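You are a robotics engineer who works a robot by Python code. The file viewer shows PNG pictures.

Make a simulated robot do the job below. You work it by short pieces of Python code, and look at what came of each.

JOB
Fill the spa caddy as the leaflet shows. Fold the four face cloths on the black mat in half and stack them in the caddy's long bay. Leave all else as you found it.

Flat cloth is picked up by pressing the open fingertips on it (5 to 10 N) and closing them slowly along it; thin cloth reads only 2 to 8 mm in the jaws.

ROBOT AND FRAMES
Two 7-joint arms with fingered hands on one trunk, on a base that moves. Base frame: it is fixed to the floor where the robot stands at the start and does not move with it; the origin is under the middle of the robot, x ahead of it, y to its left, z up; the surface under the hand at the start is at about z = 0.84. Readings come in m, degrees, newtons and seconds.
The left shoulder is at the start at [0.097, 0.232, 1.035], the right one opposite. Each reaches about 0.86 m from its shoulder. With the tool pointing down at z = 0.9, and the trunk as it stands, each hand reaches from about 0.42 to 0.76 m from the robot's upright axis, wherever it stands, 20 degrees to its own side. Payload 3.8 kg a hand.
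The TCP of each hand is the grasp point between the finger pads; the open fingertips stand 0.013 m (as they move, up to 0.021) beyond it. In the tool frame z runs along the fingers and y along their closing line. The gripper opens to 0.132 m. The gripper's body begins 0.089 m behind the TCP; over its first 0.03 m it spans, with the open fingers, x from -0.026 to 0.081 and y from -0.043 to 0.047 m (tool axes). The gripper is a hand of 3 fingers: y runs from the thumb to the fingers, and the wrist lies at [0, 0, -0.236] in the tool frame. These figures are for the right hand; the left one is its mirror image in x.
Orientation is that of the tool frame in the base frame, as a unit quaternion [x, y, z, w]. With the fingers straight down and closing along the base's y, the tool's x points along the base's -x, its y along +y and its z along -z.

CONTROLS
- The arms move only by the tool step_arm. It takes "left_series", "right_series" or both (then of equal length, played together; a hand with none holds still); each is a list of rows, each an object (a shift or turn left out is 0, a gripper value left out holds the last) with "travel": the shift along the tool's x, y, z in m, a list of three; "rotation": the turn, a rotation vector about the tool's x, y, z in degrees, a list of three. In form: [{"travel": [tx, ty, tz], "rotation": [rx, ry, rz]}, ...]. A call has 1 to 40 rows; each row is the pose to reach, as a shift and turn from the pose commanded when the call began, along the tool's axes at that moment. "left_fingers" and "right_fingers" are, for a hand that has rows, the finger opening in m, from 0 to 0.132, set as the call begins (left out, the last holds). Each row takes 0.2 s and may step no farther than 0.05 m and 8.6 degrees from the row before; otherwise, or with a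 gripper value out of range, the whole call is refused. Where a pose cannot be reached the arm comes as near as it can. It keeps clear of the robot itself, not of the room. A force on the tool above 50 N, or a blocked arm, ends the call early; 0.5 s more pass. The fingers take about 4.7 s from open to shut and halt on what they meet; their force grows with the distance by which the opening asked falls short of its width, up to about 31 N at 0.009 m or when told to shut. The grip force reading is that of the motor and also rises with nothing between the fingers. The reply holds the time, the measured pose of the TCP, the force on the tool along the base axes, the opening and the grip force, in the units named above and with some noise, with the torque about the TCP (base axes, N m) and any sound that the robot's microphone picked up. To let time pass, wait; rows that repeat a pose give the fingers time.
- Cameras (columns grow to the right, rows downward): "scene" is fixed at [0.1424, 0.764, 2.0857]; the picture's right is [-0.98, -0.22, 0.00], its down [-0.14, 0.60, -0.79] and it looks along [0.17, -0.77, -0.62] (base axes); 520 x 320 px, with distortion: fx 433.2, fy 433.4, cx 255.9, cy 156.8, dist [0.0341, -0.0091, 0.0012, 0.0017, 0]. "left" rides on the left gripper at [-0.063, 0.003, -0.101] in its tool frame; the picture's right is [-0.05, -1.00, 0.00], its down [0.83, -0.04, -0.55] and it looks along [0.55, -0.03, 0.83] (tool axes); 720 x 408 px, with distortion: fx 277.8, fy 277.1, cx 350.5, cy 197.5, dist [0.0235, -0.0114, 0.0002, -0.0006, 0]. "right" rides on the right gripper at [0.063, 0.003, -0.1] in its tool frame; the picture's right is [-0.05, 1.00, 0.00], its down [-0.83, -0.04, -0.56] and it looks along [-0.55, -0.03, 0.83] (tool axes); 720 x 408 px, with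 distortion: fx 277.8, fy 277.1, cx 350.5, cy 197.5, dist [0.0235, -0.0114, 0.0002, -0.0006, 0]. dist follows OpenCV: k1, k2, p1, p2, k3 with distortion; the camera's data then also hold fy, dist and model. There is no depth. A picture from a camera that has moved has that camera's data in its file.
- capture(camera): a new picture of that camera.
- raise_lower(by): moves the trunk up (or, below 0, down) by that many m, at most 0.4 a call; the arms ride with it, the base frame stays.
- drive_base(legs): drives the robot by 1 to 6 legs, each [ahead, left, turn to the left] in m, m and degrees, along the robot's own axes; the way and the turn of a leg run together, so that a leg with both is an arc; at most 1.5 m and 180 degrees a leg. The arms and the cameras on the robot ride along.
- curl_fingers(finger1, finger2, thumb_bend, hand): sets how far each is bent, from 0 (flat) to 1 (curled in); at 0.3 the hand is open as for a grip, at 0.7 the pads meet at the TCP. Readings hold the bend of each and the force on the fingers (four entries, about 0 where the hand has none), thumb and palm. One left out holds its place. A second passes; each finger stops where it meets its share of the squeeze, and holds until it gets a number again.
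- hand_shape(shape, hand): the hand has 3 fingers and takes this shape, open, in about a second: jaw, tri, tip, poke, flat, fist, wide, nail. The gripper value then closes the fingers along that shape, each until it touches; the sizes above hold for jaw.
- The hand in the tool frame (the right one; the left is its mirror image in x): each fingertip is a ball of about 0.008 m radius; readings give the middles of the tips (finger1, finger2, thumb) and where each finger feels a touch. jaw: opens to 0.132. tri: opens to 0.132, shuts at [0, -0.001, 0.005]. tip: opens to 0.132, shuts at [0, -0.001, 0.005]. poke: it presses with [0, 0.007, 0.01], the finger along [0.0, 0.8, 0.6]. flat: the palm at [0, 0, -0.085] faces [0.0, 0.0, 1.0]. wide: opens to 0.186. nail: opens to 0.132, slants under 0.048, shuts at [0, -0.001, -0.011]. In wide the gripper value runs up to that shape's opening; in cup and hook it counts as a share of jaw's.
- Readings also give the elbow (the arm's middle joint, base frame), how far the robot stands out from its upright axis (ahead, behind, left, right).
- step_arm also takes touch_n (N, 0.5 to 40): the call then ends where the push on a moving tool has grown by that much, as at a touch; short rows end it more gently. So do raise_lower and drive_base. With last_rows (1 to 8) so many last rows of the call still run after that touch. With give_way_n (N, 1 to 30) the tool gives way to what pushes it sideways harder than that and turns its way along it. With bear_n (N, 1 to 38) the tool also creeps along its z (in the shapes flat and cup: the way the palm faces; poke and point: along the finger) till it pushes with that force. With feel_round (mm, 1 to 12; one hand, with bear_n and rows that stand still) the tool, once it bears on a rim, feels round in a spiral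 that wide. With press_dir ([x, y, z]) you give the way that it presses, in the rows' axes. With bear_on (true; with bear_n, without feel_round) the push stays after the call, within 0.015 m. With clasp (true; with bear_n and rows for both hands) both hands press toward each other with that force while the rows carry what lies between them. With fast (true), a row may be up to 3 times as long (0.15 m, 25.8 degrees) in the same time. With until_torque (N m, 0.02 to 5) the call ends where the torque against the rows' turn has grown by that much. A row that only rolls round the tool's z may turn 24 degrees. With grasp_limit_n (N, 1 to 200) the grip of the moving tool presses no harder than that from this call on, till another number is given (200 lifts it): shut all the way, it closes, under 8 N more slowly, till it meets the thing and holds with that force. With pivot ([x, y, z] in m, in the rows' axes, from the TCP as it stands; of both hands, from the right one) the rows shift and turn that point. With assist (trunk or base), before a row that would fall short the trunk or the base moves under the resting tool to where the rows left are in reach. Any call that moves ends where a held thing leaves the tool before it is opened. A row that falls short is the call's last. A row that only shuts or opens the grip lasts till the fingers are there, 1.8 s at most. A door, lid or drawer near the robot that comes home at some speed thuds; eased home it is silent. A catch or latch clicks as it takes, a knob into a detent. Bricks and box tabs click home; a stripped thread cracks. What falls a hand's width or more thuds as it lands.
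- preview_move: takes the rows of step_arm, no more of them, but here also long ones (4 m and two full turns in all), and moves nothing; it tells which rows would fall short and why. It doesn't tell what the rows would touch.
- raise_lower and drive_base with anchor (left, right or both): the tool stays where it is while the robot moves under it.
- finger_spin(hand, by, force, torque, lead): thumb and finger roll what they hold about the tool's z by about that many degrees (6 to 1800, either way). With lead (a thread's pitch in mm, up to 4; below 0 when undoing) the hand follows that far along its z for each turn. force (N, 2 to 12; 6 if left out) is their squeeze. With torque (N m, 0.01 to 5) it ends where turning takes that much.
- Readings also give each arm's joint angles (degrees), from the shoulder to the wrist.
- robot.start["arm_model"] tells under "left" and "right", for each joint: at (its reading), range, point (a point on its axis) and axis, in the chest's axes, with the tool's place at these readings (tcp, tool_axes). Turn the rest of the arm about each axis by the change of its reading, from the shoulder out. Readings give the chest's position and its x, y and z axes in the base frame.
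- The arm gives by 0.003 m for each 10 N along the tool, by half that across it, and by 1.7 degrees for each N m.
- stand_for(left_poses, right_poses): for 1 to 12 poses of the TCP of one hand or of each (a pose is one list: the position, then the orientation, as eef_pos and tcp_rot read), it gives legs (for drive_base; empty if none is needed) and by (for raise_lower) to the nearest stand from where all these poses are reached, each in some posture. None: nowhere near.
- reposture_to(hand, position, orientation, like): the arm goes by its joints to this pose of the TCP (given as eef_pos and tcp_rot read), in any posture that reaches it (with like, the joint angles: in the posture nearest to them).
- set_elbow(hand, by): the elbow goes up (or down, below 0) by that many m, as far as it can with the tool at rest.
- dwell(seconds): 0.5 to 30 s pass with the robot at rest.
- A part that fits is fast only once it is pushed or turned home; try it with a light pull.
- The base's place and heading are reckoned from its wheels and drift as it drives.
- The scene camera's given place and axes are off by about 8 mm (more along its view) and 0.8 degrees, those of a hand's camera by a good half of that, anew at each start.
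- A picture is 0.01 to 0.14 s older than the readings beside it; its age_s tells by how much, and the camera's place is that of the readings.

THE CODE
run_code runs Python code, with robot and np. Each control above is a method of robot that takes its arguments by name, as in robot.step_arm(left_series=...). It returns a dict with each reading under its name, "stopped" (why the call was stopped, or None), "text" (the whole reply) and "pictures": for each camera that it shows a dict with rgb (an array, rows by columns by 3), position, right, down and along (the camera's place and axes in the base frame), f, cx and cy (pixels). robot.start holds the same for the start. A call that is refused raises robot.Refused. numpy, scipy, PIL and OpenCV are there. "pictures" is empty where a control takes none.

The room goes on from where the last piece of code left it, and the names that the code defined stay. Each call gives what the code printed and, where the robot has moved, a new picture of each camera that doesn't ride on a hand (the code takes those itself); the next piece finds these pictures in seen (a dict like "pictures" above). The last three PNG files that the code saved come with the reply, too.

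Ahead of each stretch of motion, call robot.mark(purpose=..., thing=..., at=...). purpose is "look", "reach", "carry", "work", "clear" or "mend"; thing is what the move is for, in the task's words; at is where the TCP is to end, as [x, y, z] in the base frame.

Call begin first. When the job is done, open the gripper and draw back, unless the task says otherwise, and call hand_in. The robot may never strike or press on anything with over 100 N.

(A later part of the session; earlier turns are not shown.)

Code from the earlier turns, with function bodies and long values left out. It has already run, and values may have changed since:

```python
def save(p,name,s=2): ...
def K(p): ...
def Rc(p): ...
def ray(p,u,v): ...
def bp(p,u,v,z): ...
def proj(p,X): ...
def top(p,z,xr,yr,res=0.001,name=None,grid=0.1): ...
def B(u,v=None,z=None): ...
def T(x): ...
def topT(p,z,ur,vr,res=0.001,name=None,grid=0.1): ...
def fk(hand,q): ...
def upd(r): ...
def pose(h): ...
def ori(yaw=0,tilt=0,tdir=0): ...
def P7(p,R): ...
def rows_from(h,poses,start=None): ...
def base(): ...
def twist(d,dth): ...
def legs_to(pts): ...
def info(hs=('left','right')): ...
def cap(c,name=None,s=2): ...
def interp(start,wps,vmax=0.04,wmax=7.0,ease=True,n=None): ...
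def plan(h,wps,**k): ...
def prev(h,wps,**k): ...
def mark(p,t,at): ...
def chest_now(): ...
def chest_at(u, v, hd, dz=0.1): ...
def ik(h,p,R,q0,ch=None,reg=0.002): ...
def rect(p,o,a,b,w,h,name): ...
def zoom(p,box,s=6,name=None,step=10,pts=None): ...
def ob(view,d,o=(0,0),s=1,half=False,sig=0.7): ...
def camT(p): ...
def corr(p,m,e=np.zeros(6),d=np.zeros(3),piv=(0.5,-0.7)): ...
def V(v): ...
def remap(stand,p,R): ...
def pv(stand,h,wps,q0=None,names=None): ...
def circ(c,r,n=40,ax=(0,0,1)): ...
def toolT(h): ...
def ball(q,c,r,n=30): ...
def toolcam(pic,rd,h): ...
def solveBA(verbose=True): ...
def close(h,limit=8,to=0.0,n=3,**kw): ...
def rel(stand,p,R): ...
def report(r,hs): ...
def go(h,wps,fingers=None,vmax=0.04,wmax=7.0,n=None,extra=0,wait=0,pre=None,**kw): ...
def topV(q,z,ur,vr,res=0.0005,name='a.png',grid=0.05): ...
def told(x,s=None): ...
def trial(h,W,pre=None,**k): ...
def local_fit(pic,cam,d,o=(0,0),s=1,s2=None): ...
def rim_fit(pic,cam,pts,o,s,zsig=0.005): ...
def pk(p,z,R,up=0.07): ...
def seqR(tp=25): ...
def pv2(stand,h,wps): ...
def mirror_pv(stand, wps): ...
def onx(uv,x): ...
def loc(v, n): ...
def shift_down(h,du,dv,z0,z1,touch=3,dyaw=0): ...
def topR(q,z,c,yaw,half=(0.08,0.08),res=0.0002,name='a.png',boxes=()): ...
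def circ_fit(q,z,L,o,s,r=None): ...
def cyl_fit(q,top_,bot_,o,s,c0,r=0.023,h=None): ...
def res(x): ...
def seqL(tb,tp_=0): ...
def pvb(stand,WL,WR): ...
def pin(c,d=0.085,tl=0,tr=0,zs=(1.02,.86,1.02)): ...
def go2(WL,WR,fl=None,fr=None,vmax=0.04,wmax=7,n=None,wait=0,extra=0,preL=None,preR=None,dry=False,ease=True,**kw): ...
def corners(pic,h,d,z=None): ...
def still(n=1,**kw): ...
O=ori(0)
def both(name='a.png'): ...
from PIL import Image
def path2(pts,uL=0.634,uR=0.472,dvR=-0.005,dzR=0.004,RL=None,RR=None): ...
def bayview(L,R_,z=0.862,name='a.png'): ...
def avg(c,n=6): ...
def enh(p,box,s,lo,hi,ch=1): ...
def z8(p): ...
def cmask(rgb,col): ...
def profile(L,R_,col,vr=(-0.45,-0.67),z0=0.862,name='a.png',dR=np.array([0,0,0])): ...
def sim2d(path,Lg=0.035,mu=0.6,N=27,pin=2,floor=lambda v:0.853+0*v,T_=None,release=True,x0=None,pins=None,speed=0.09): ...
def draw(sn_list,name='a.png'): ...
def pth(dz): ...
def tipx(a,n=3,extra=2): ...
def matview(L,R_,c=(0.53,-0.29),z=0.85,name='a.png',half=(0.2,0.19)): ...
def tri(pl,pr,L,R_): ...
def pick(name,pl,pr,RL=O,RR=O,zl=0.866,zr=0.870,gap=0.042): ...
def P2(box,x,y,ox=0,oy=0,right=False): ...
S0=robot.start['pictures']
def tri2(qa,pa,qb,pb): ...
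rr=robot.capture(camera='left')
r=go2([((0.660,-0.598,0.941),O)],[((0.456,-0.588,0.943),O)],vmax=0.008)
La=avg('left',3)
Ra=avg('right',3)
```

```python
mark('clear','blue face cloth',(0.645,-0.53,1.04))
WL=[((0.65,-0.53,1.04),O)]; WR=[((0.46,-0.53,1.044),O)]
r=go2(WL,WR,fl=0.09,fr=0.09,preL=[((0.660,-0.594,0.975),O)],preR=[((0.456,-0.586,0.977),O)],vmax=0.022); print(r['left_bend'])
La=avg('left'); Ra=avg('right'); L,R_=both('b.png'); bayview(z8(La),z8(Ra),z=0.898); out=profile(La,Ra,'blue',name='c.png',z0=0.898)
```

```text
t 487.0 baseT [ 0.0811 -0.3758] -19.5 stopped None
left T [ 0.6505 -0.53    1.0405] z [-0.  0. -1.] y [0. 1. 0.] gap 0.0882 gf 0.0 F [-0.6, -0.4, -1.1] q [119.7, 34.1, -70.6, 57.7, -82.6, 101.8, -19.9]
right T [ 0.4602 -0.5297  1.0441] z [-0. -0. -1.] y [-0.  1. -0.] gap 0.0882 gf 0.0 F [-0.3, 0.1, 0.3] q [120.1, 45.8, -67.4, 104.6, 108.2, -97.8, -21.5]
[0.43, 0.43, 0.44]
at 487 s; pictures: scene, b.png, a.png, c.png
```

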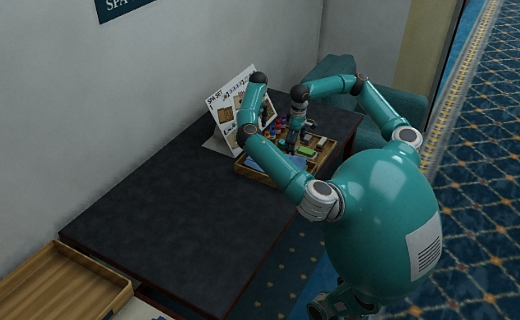

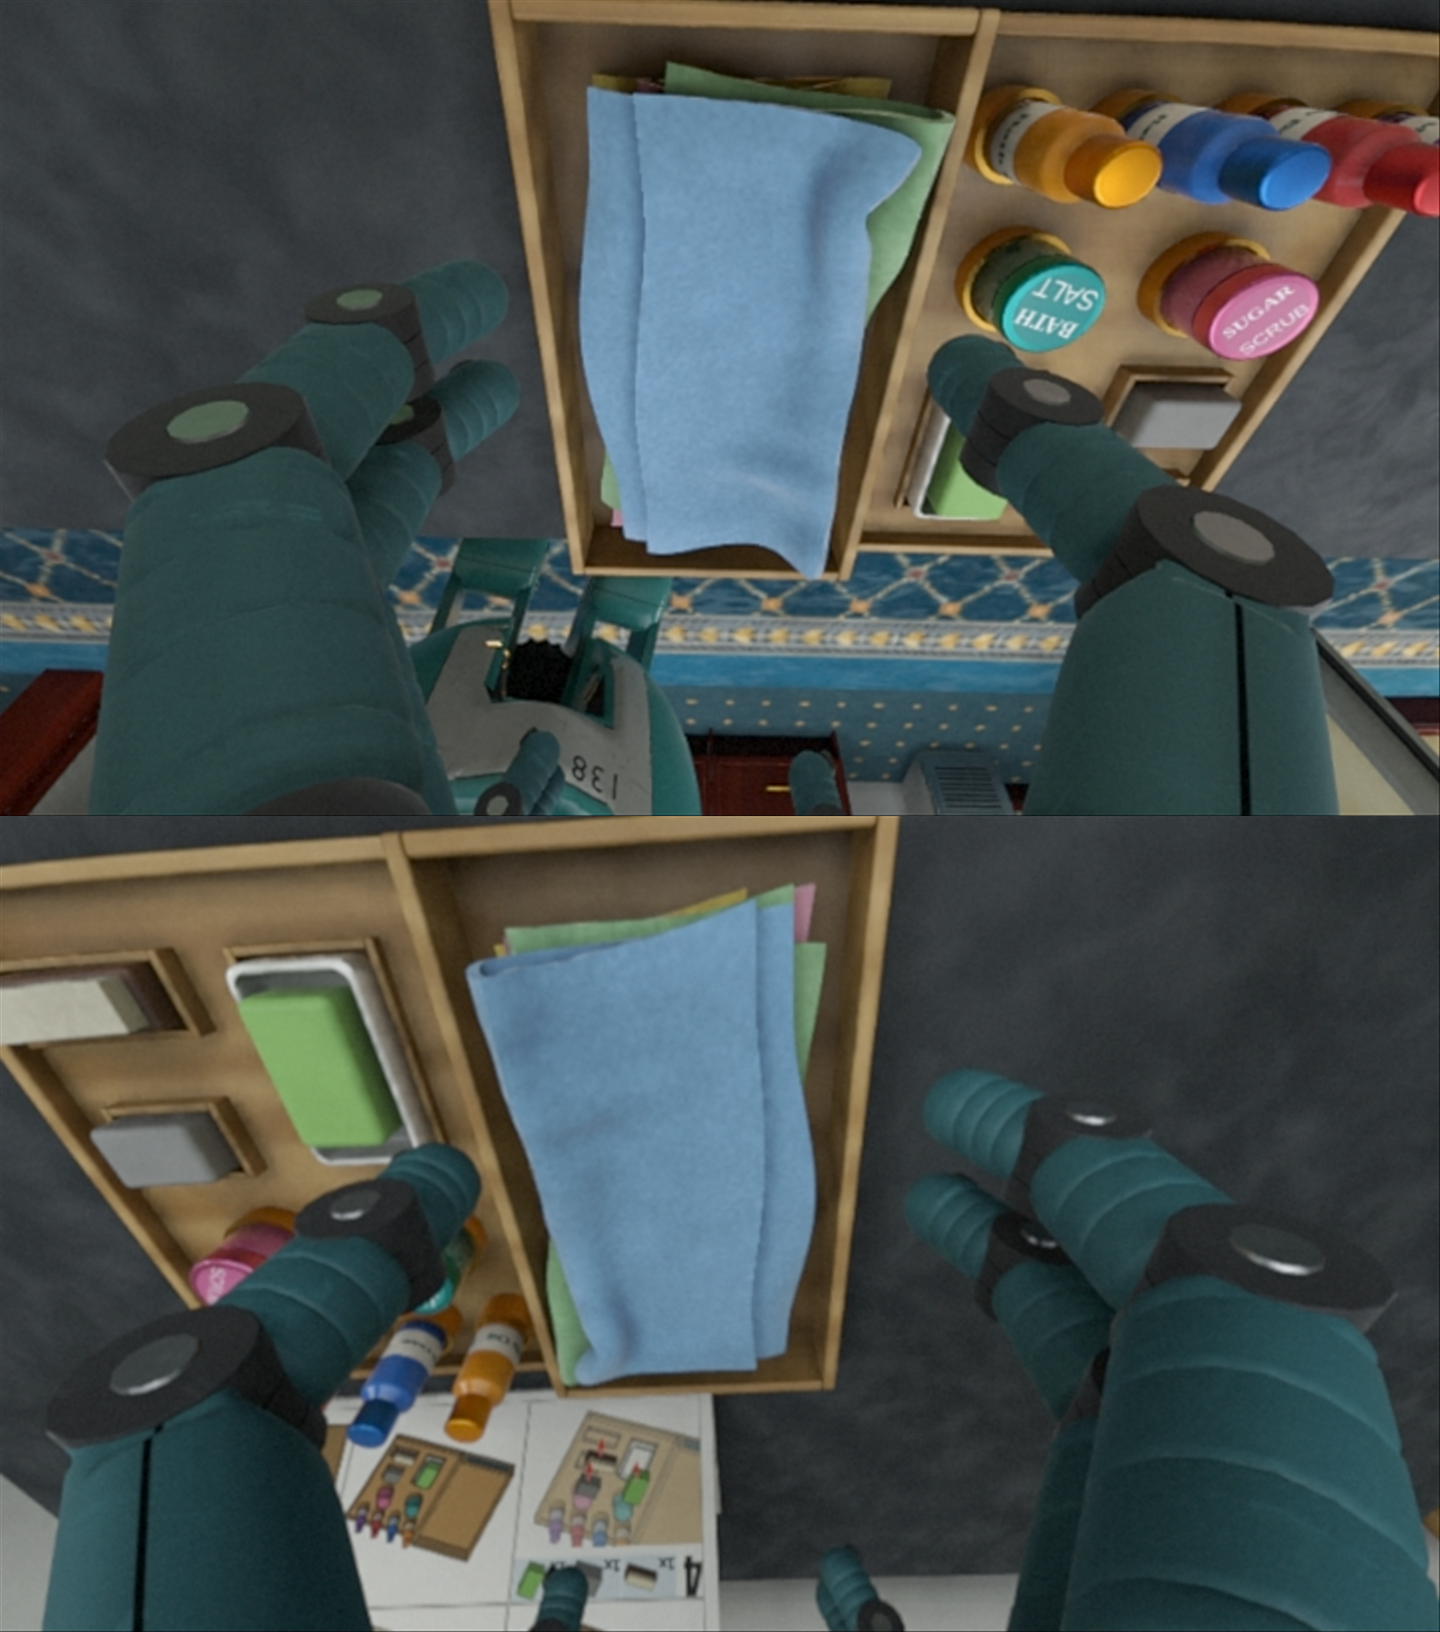

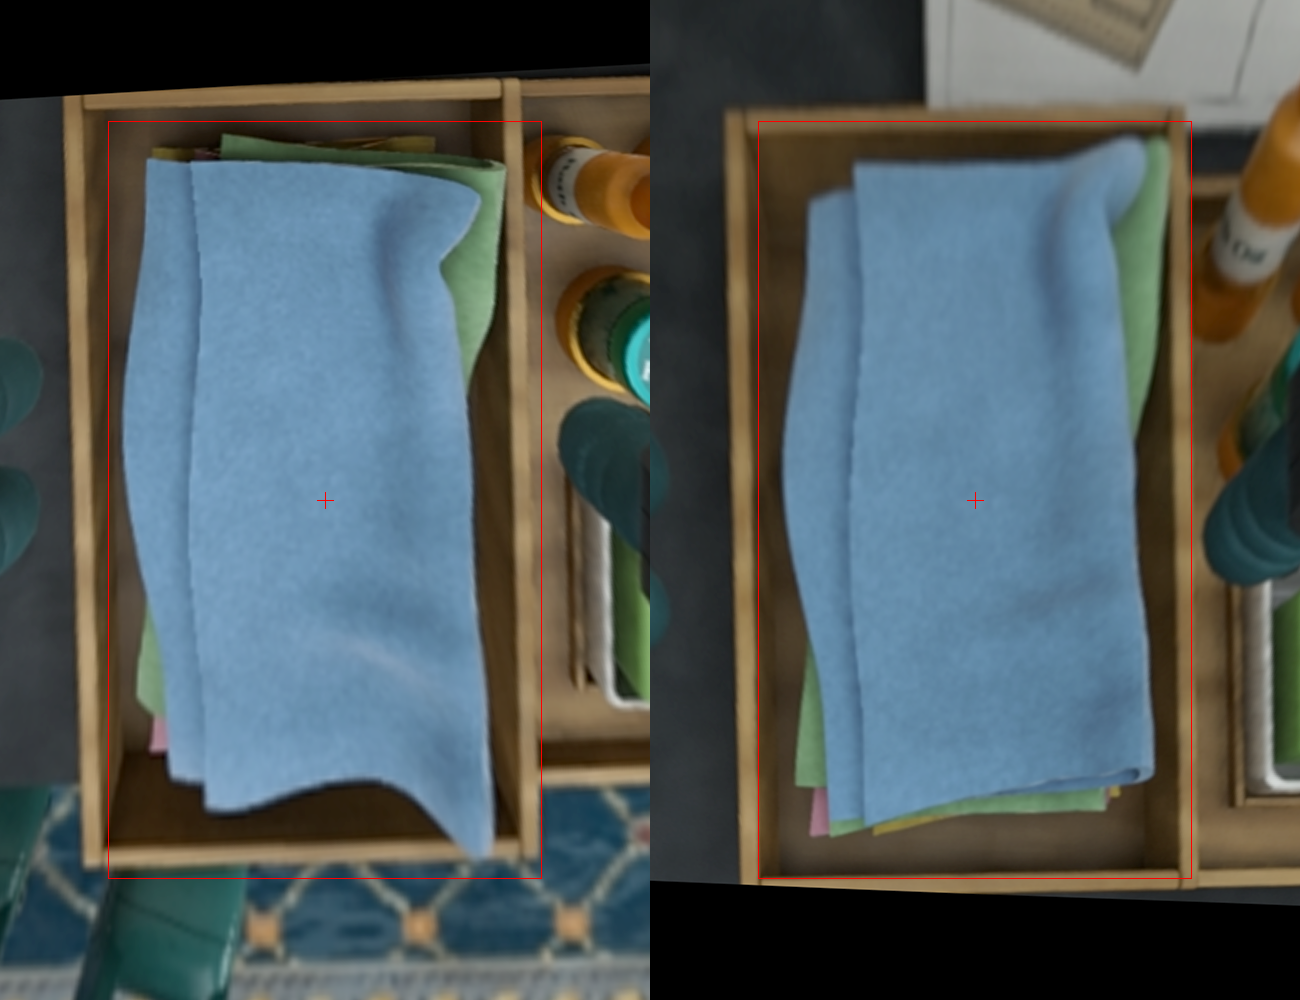

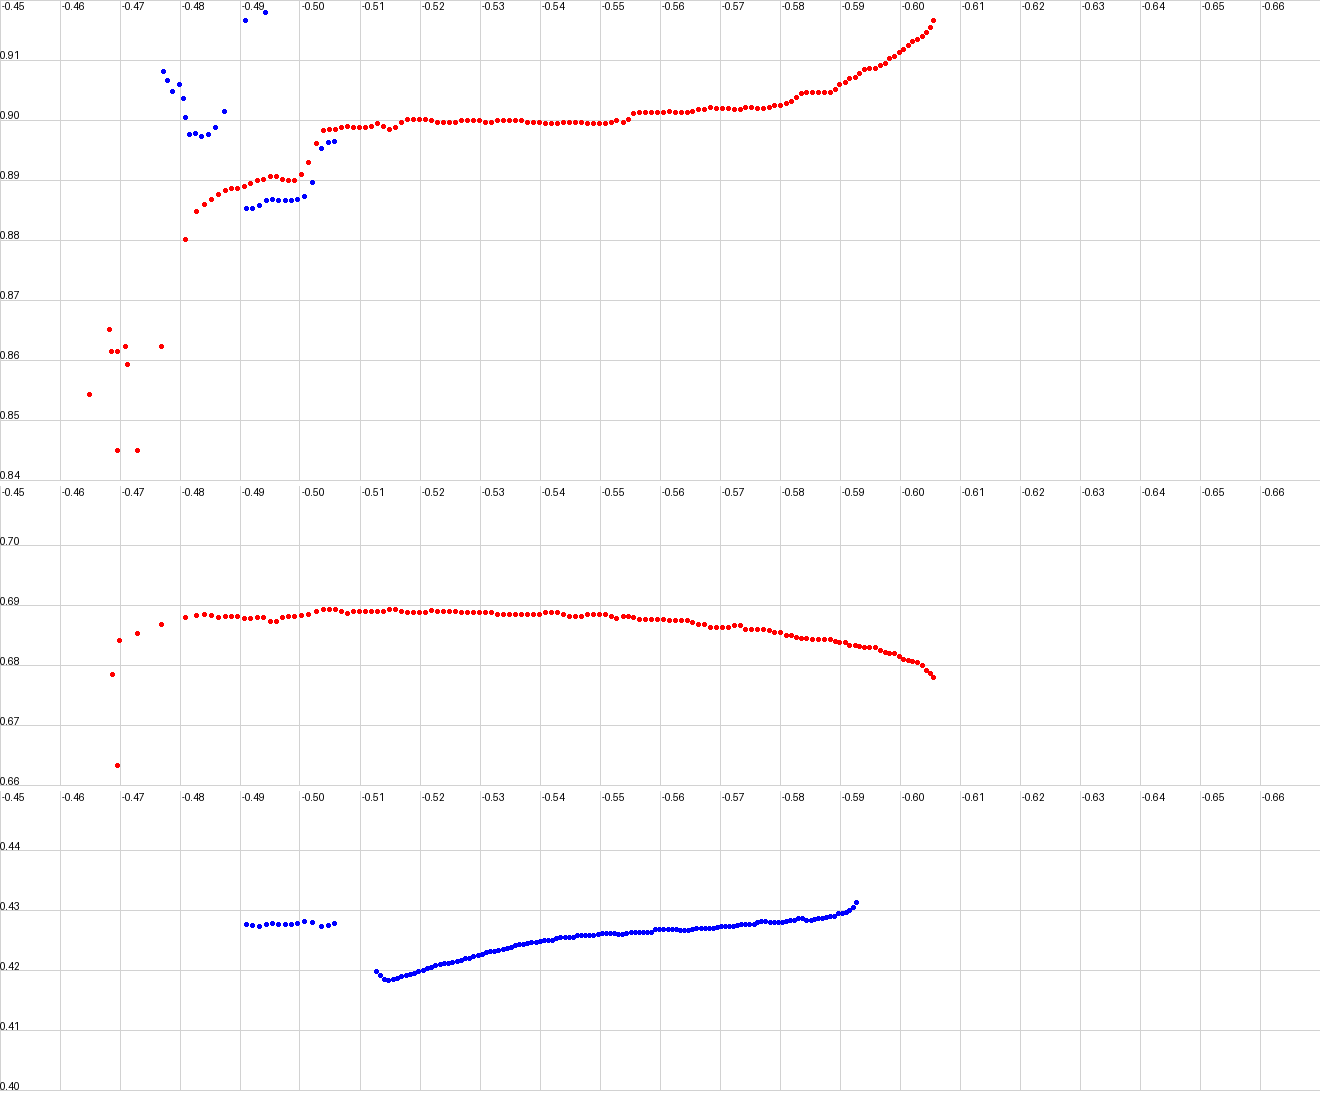

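```python
WL=[((0.60,-0.42,1.08),O),((0.50,-0.20,1.09),O)]; WR=[((0.445,-0.55,1.08),O),((0.42,-0.58,1.11),O)]
t=go2(WL,WR,vmax=0.035,dry=True); print(t[:300])
if 'would fall short' not in t:
    mark('clear','spa caddy',(0.50,-0.20,1.09))
    r=go2(WL,WR,fl=0.132,fr=0.132,vmax=0.035)
    L,R_=both('b.png'); Sa=avg('scene',8)
    Image.fromarray(np.vstack([np.array(zoom(S0['scene'],(0,40,440,320),3)),np.array(zoom(z8(Sa),(0,40,440,320),3))])).save('a.png')
```

```text
every row is in reach
left fingertips at the last pose, as now bent (base frame): [[0.447, -0.288, 1.085], [0.424, -0.281, 1.085], [0.405, -0.387, 1.086]]
right fingertips at the last pose, as now bent (base frame): [[0.241, -0.622, 1.105], [0.264, -0.629, 1.105], [0.221, -0.728, 1.106]]
t 490.1 baseT [ 0.0811 -0.3758] -19.5 stopped None
left T [ 0.4986 -0.2005  1.0908] z [-0. -0. -1.] y [-0.  1. -0.] gap 0.1321 gf 0.0 F [-0.8, -1.0, -0.7] q [117.3, 101.8, -63.5, 125.8, -57.7, 103.2, -14.5]
right T [ 0.4199 -0.5799  1.1104] z [ 0.  0. -1.] y [0.01 1.   0.  ] gap 0.1321 gf 0.1 F [-0.6, 0.2, 0.7] q [127.7, 58.3, -66.4, 109.2, 118.8, -101.2, -24.6]
at 490 s; pictures: scene, b.png, a.png
```

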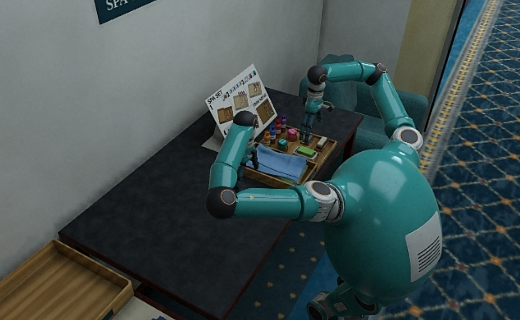

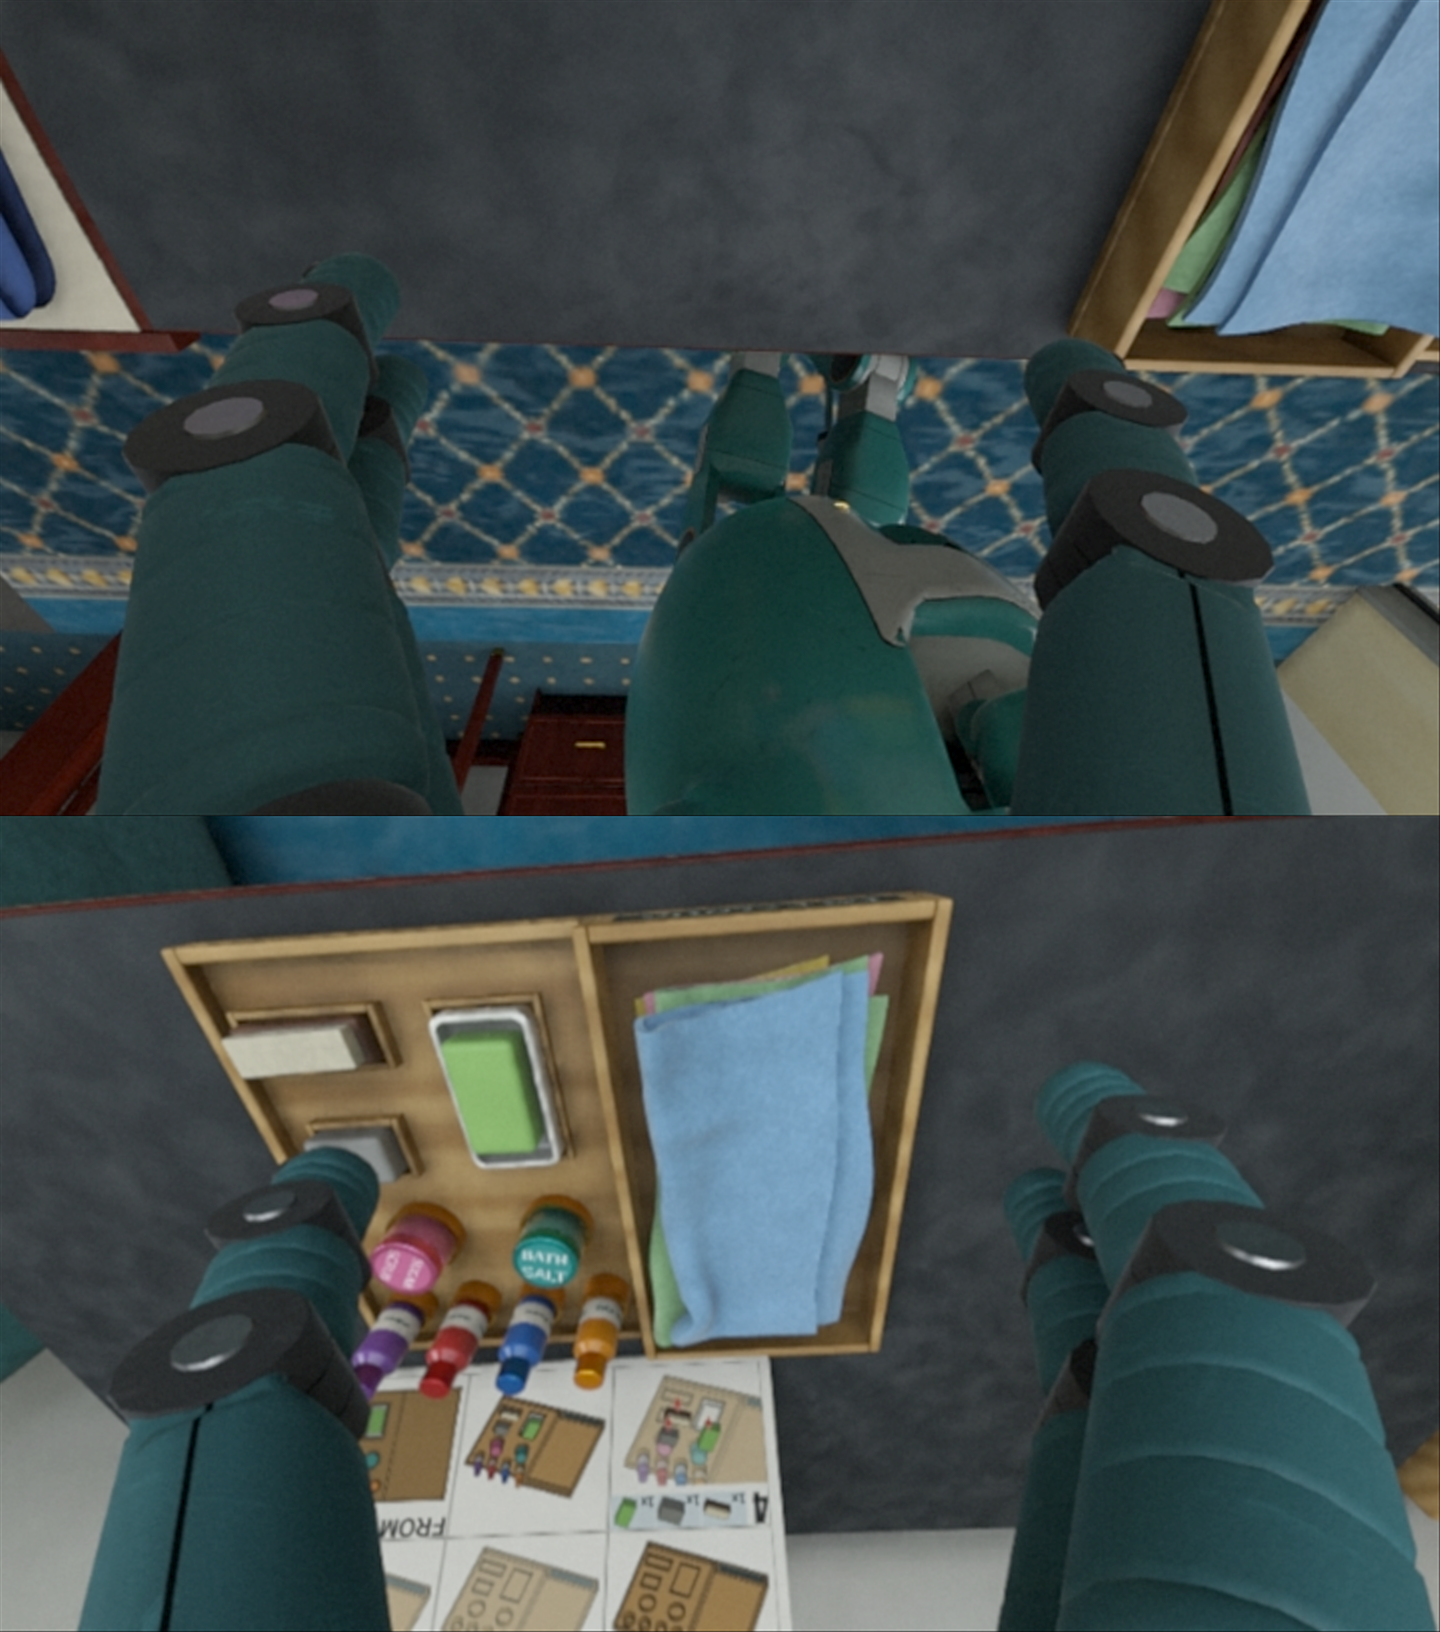

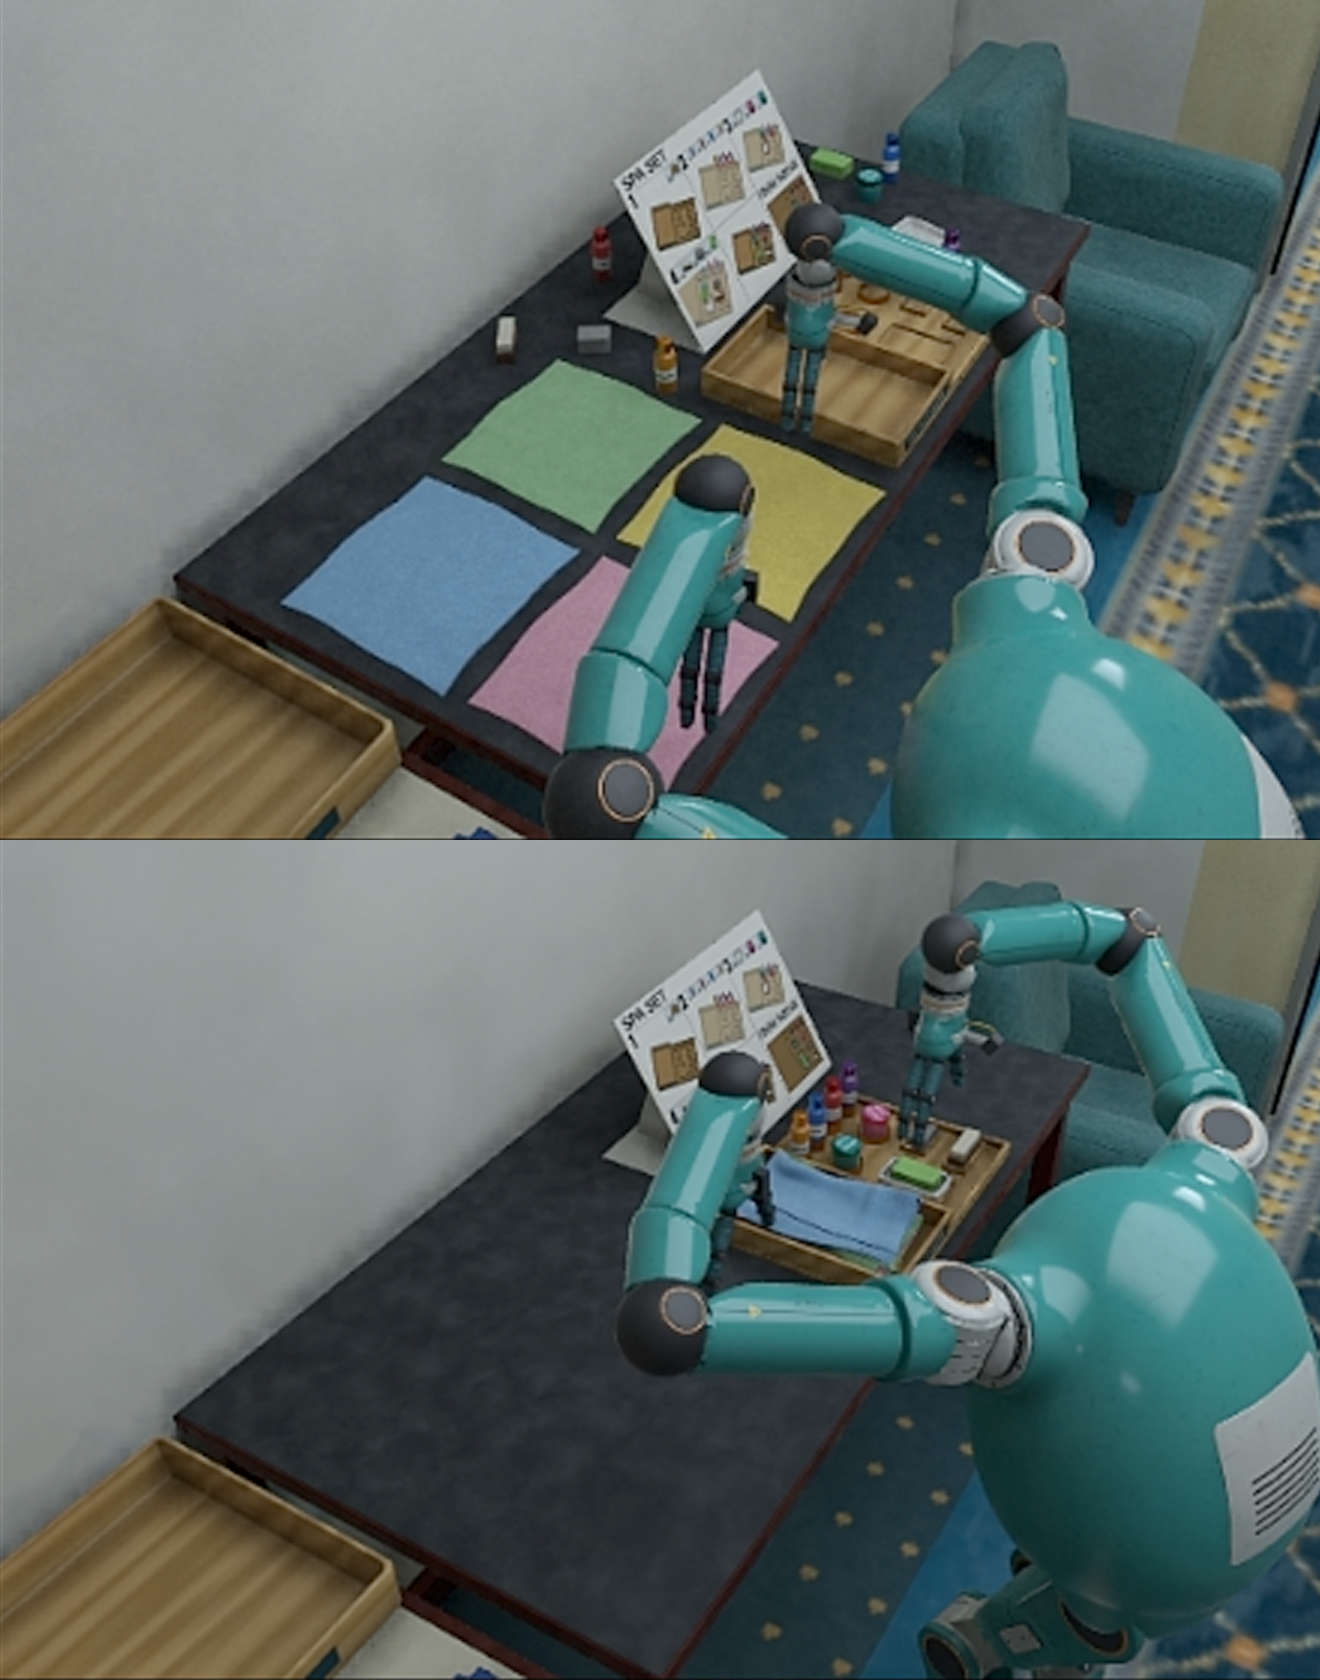

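Request:
hand_in()

```text
Handed in.
```

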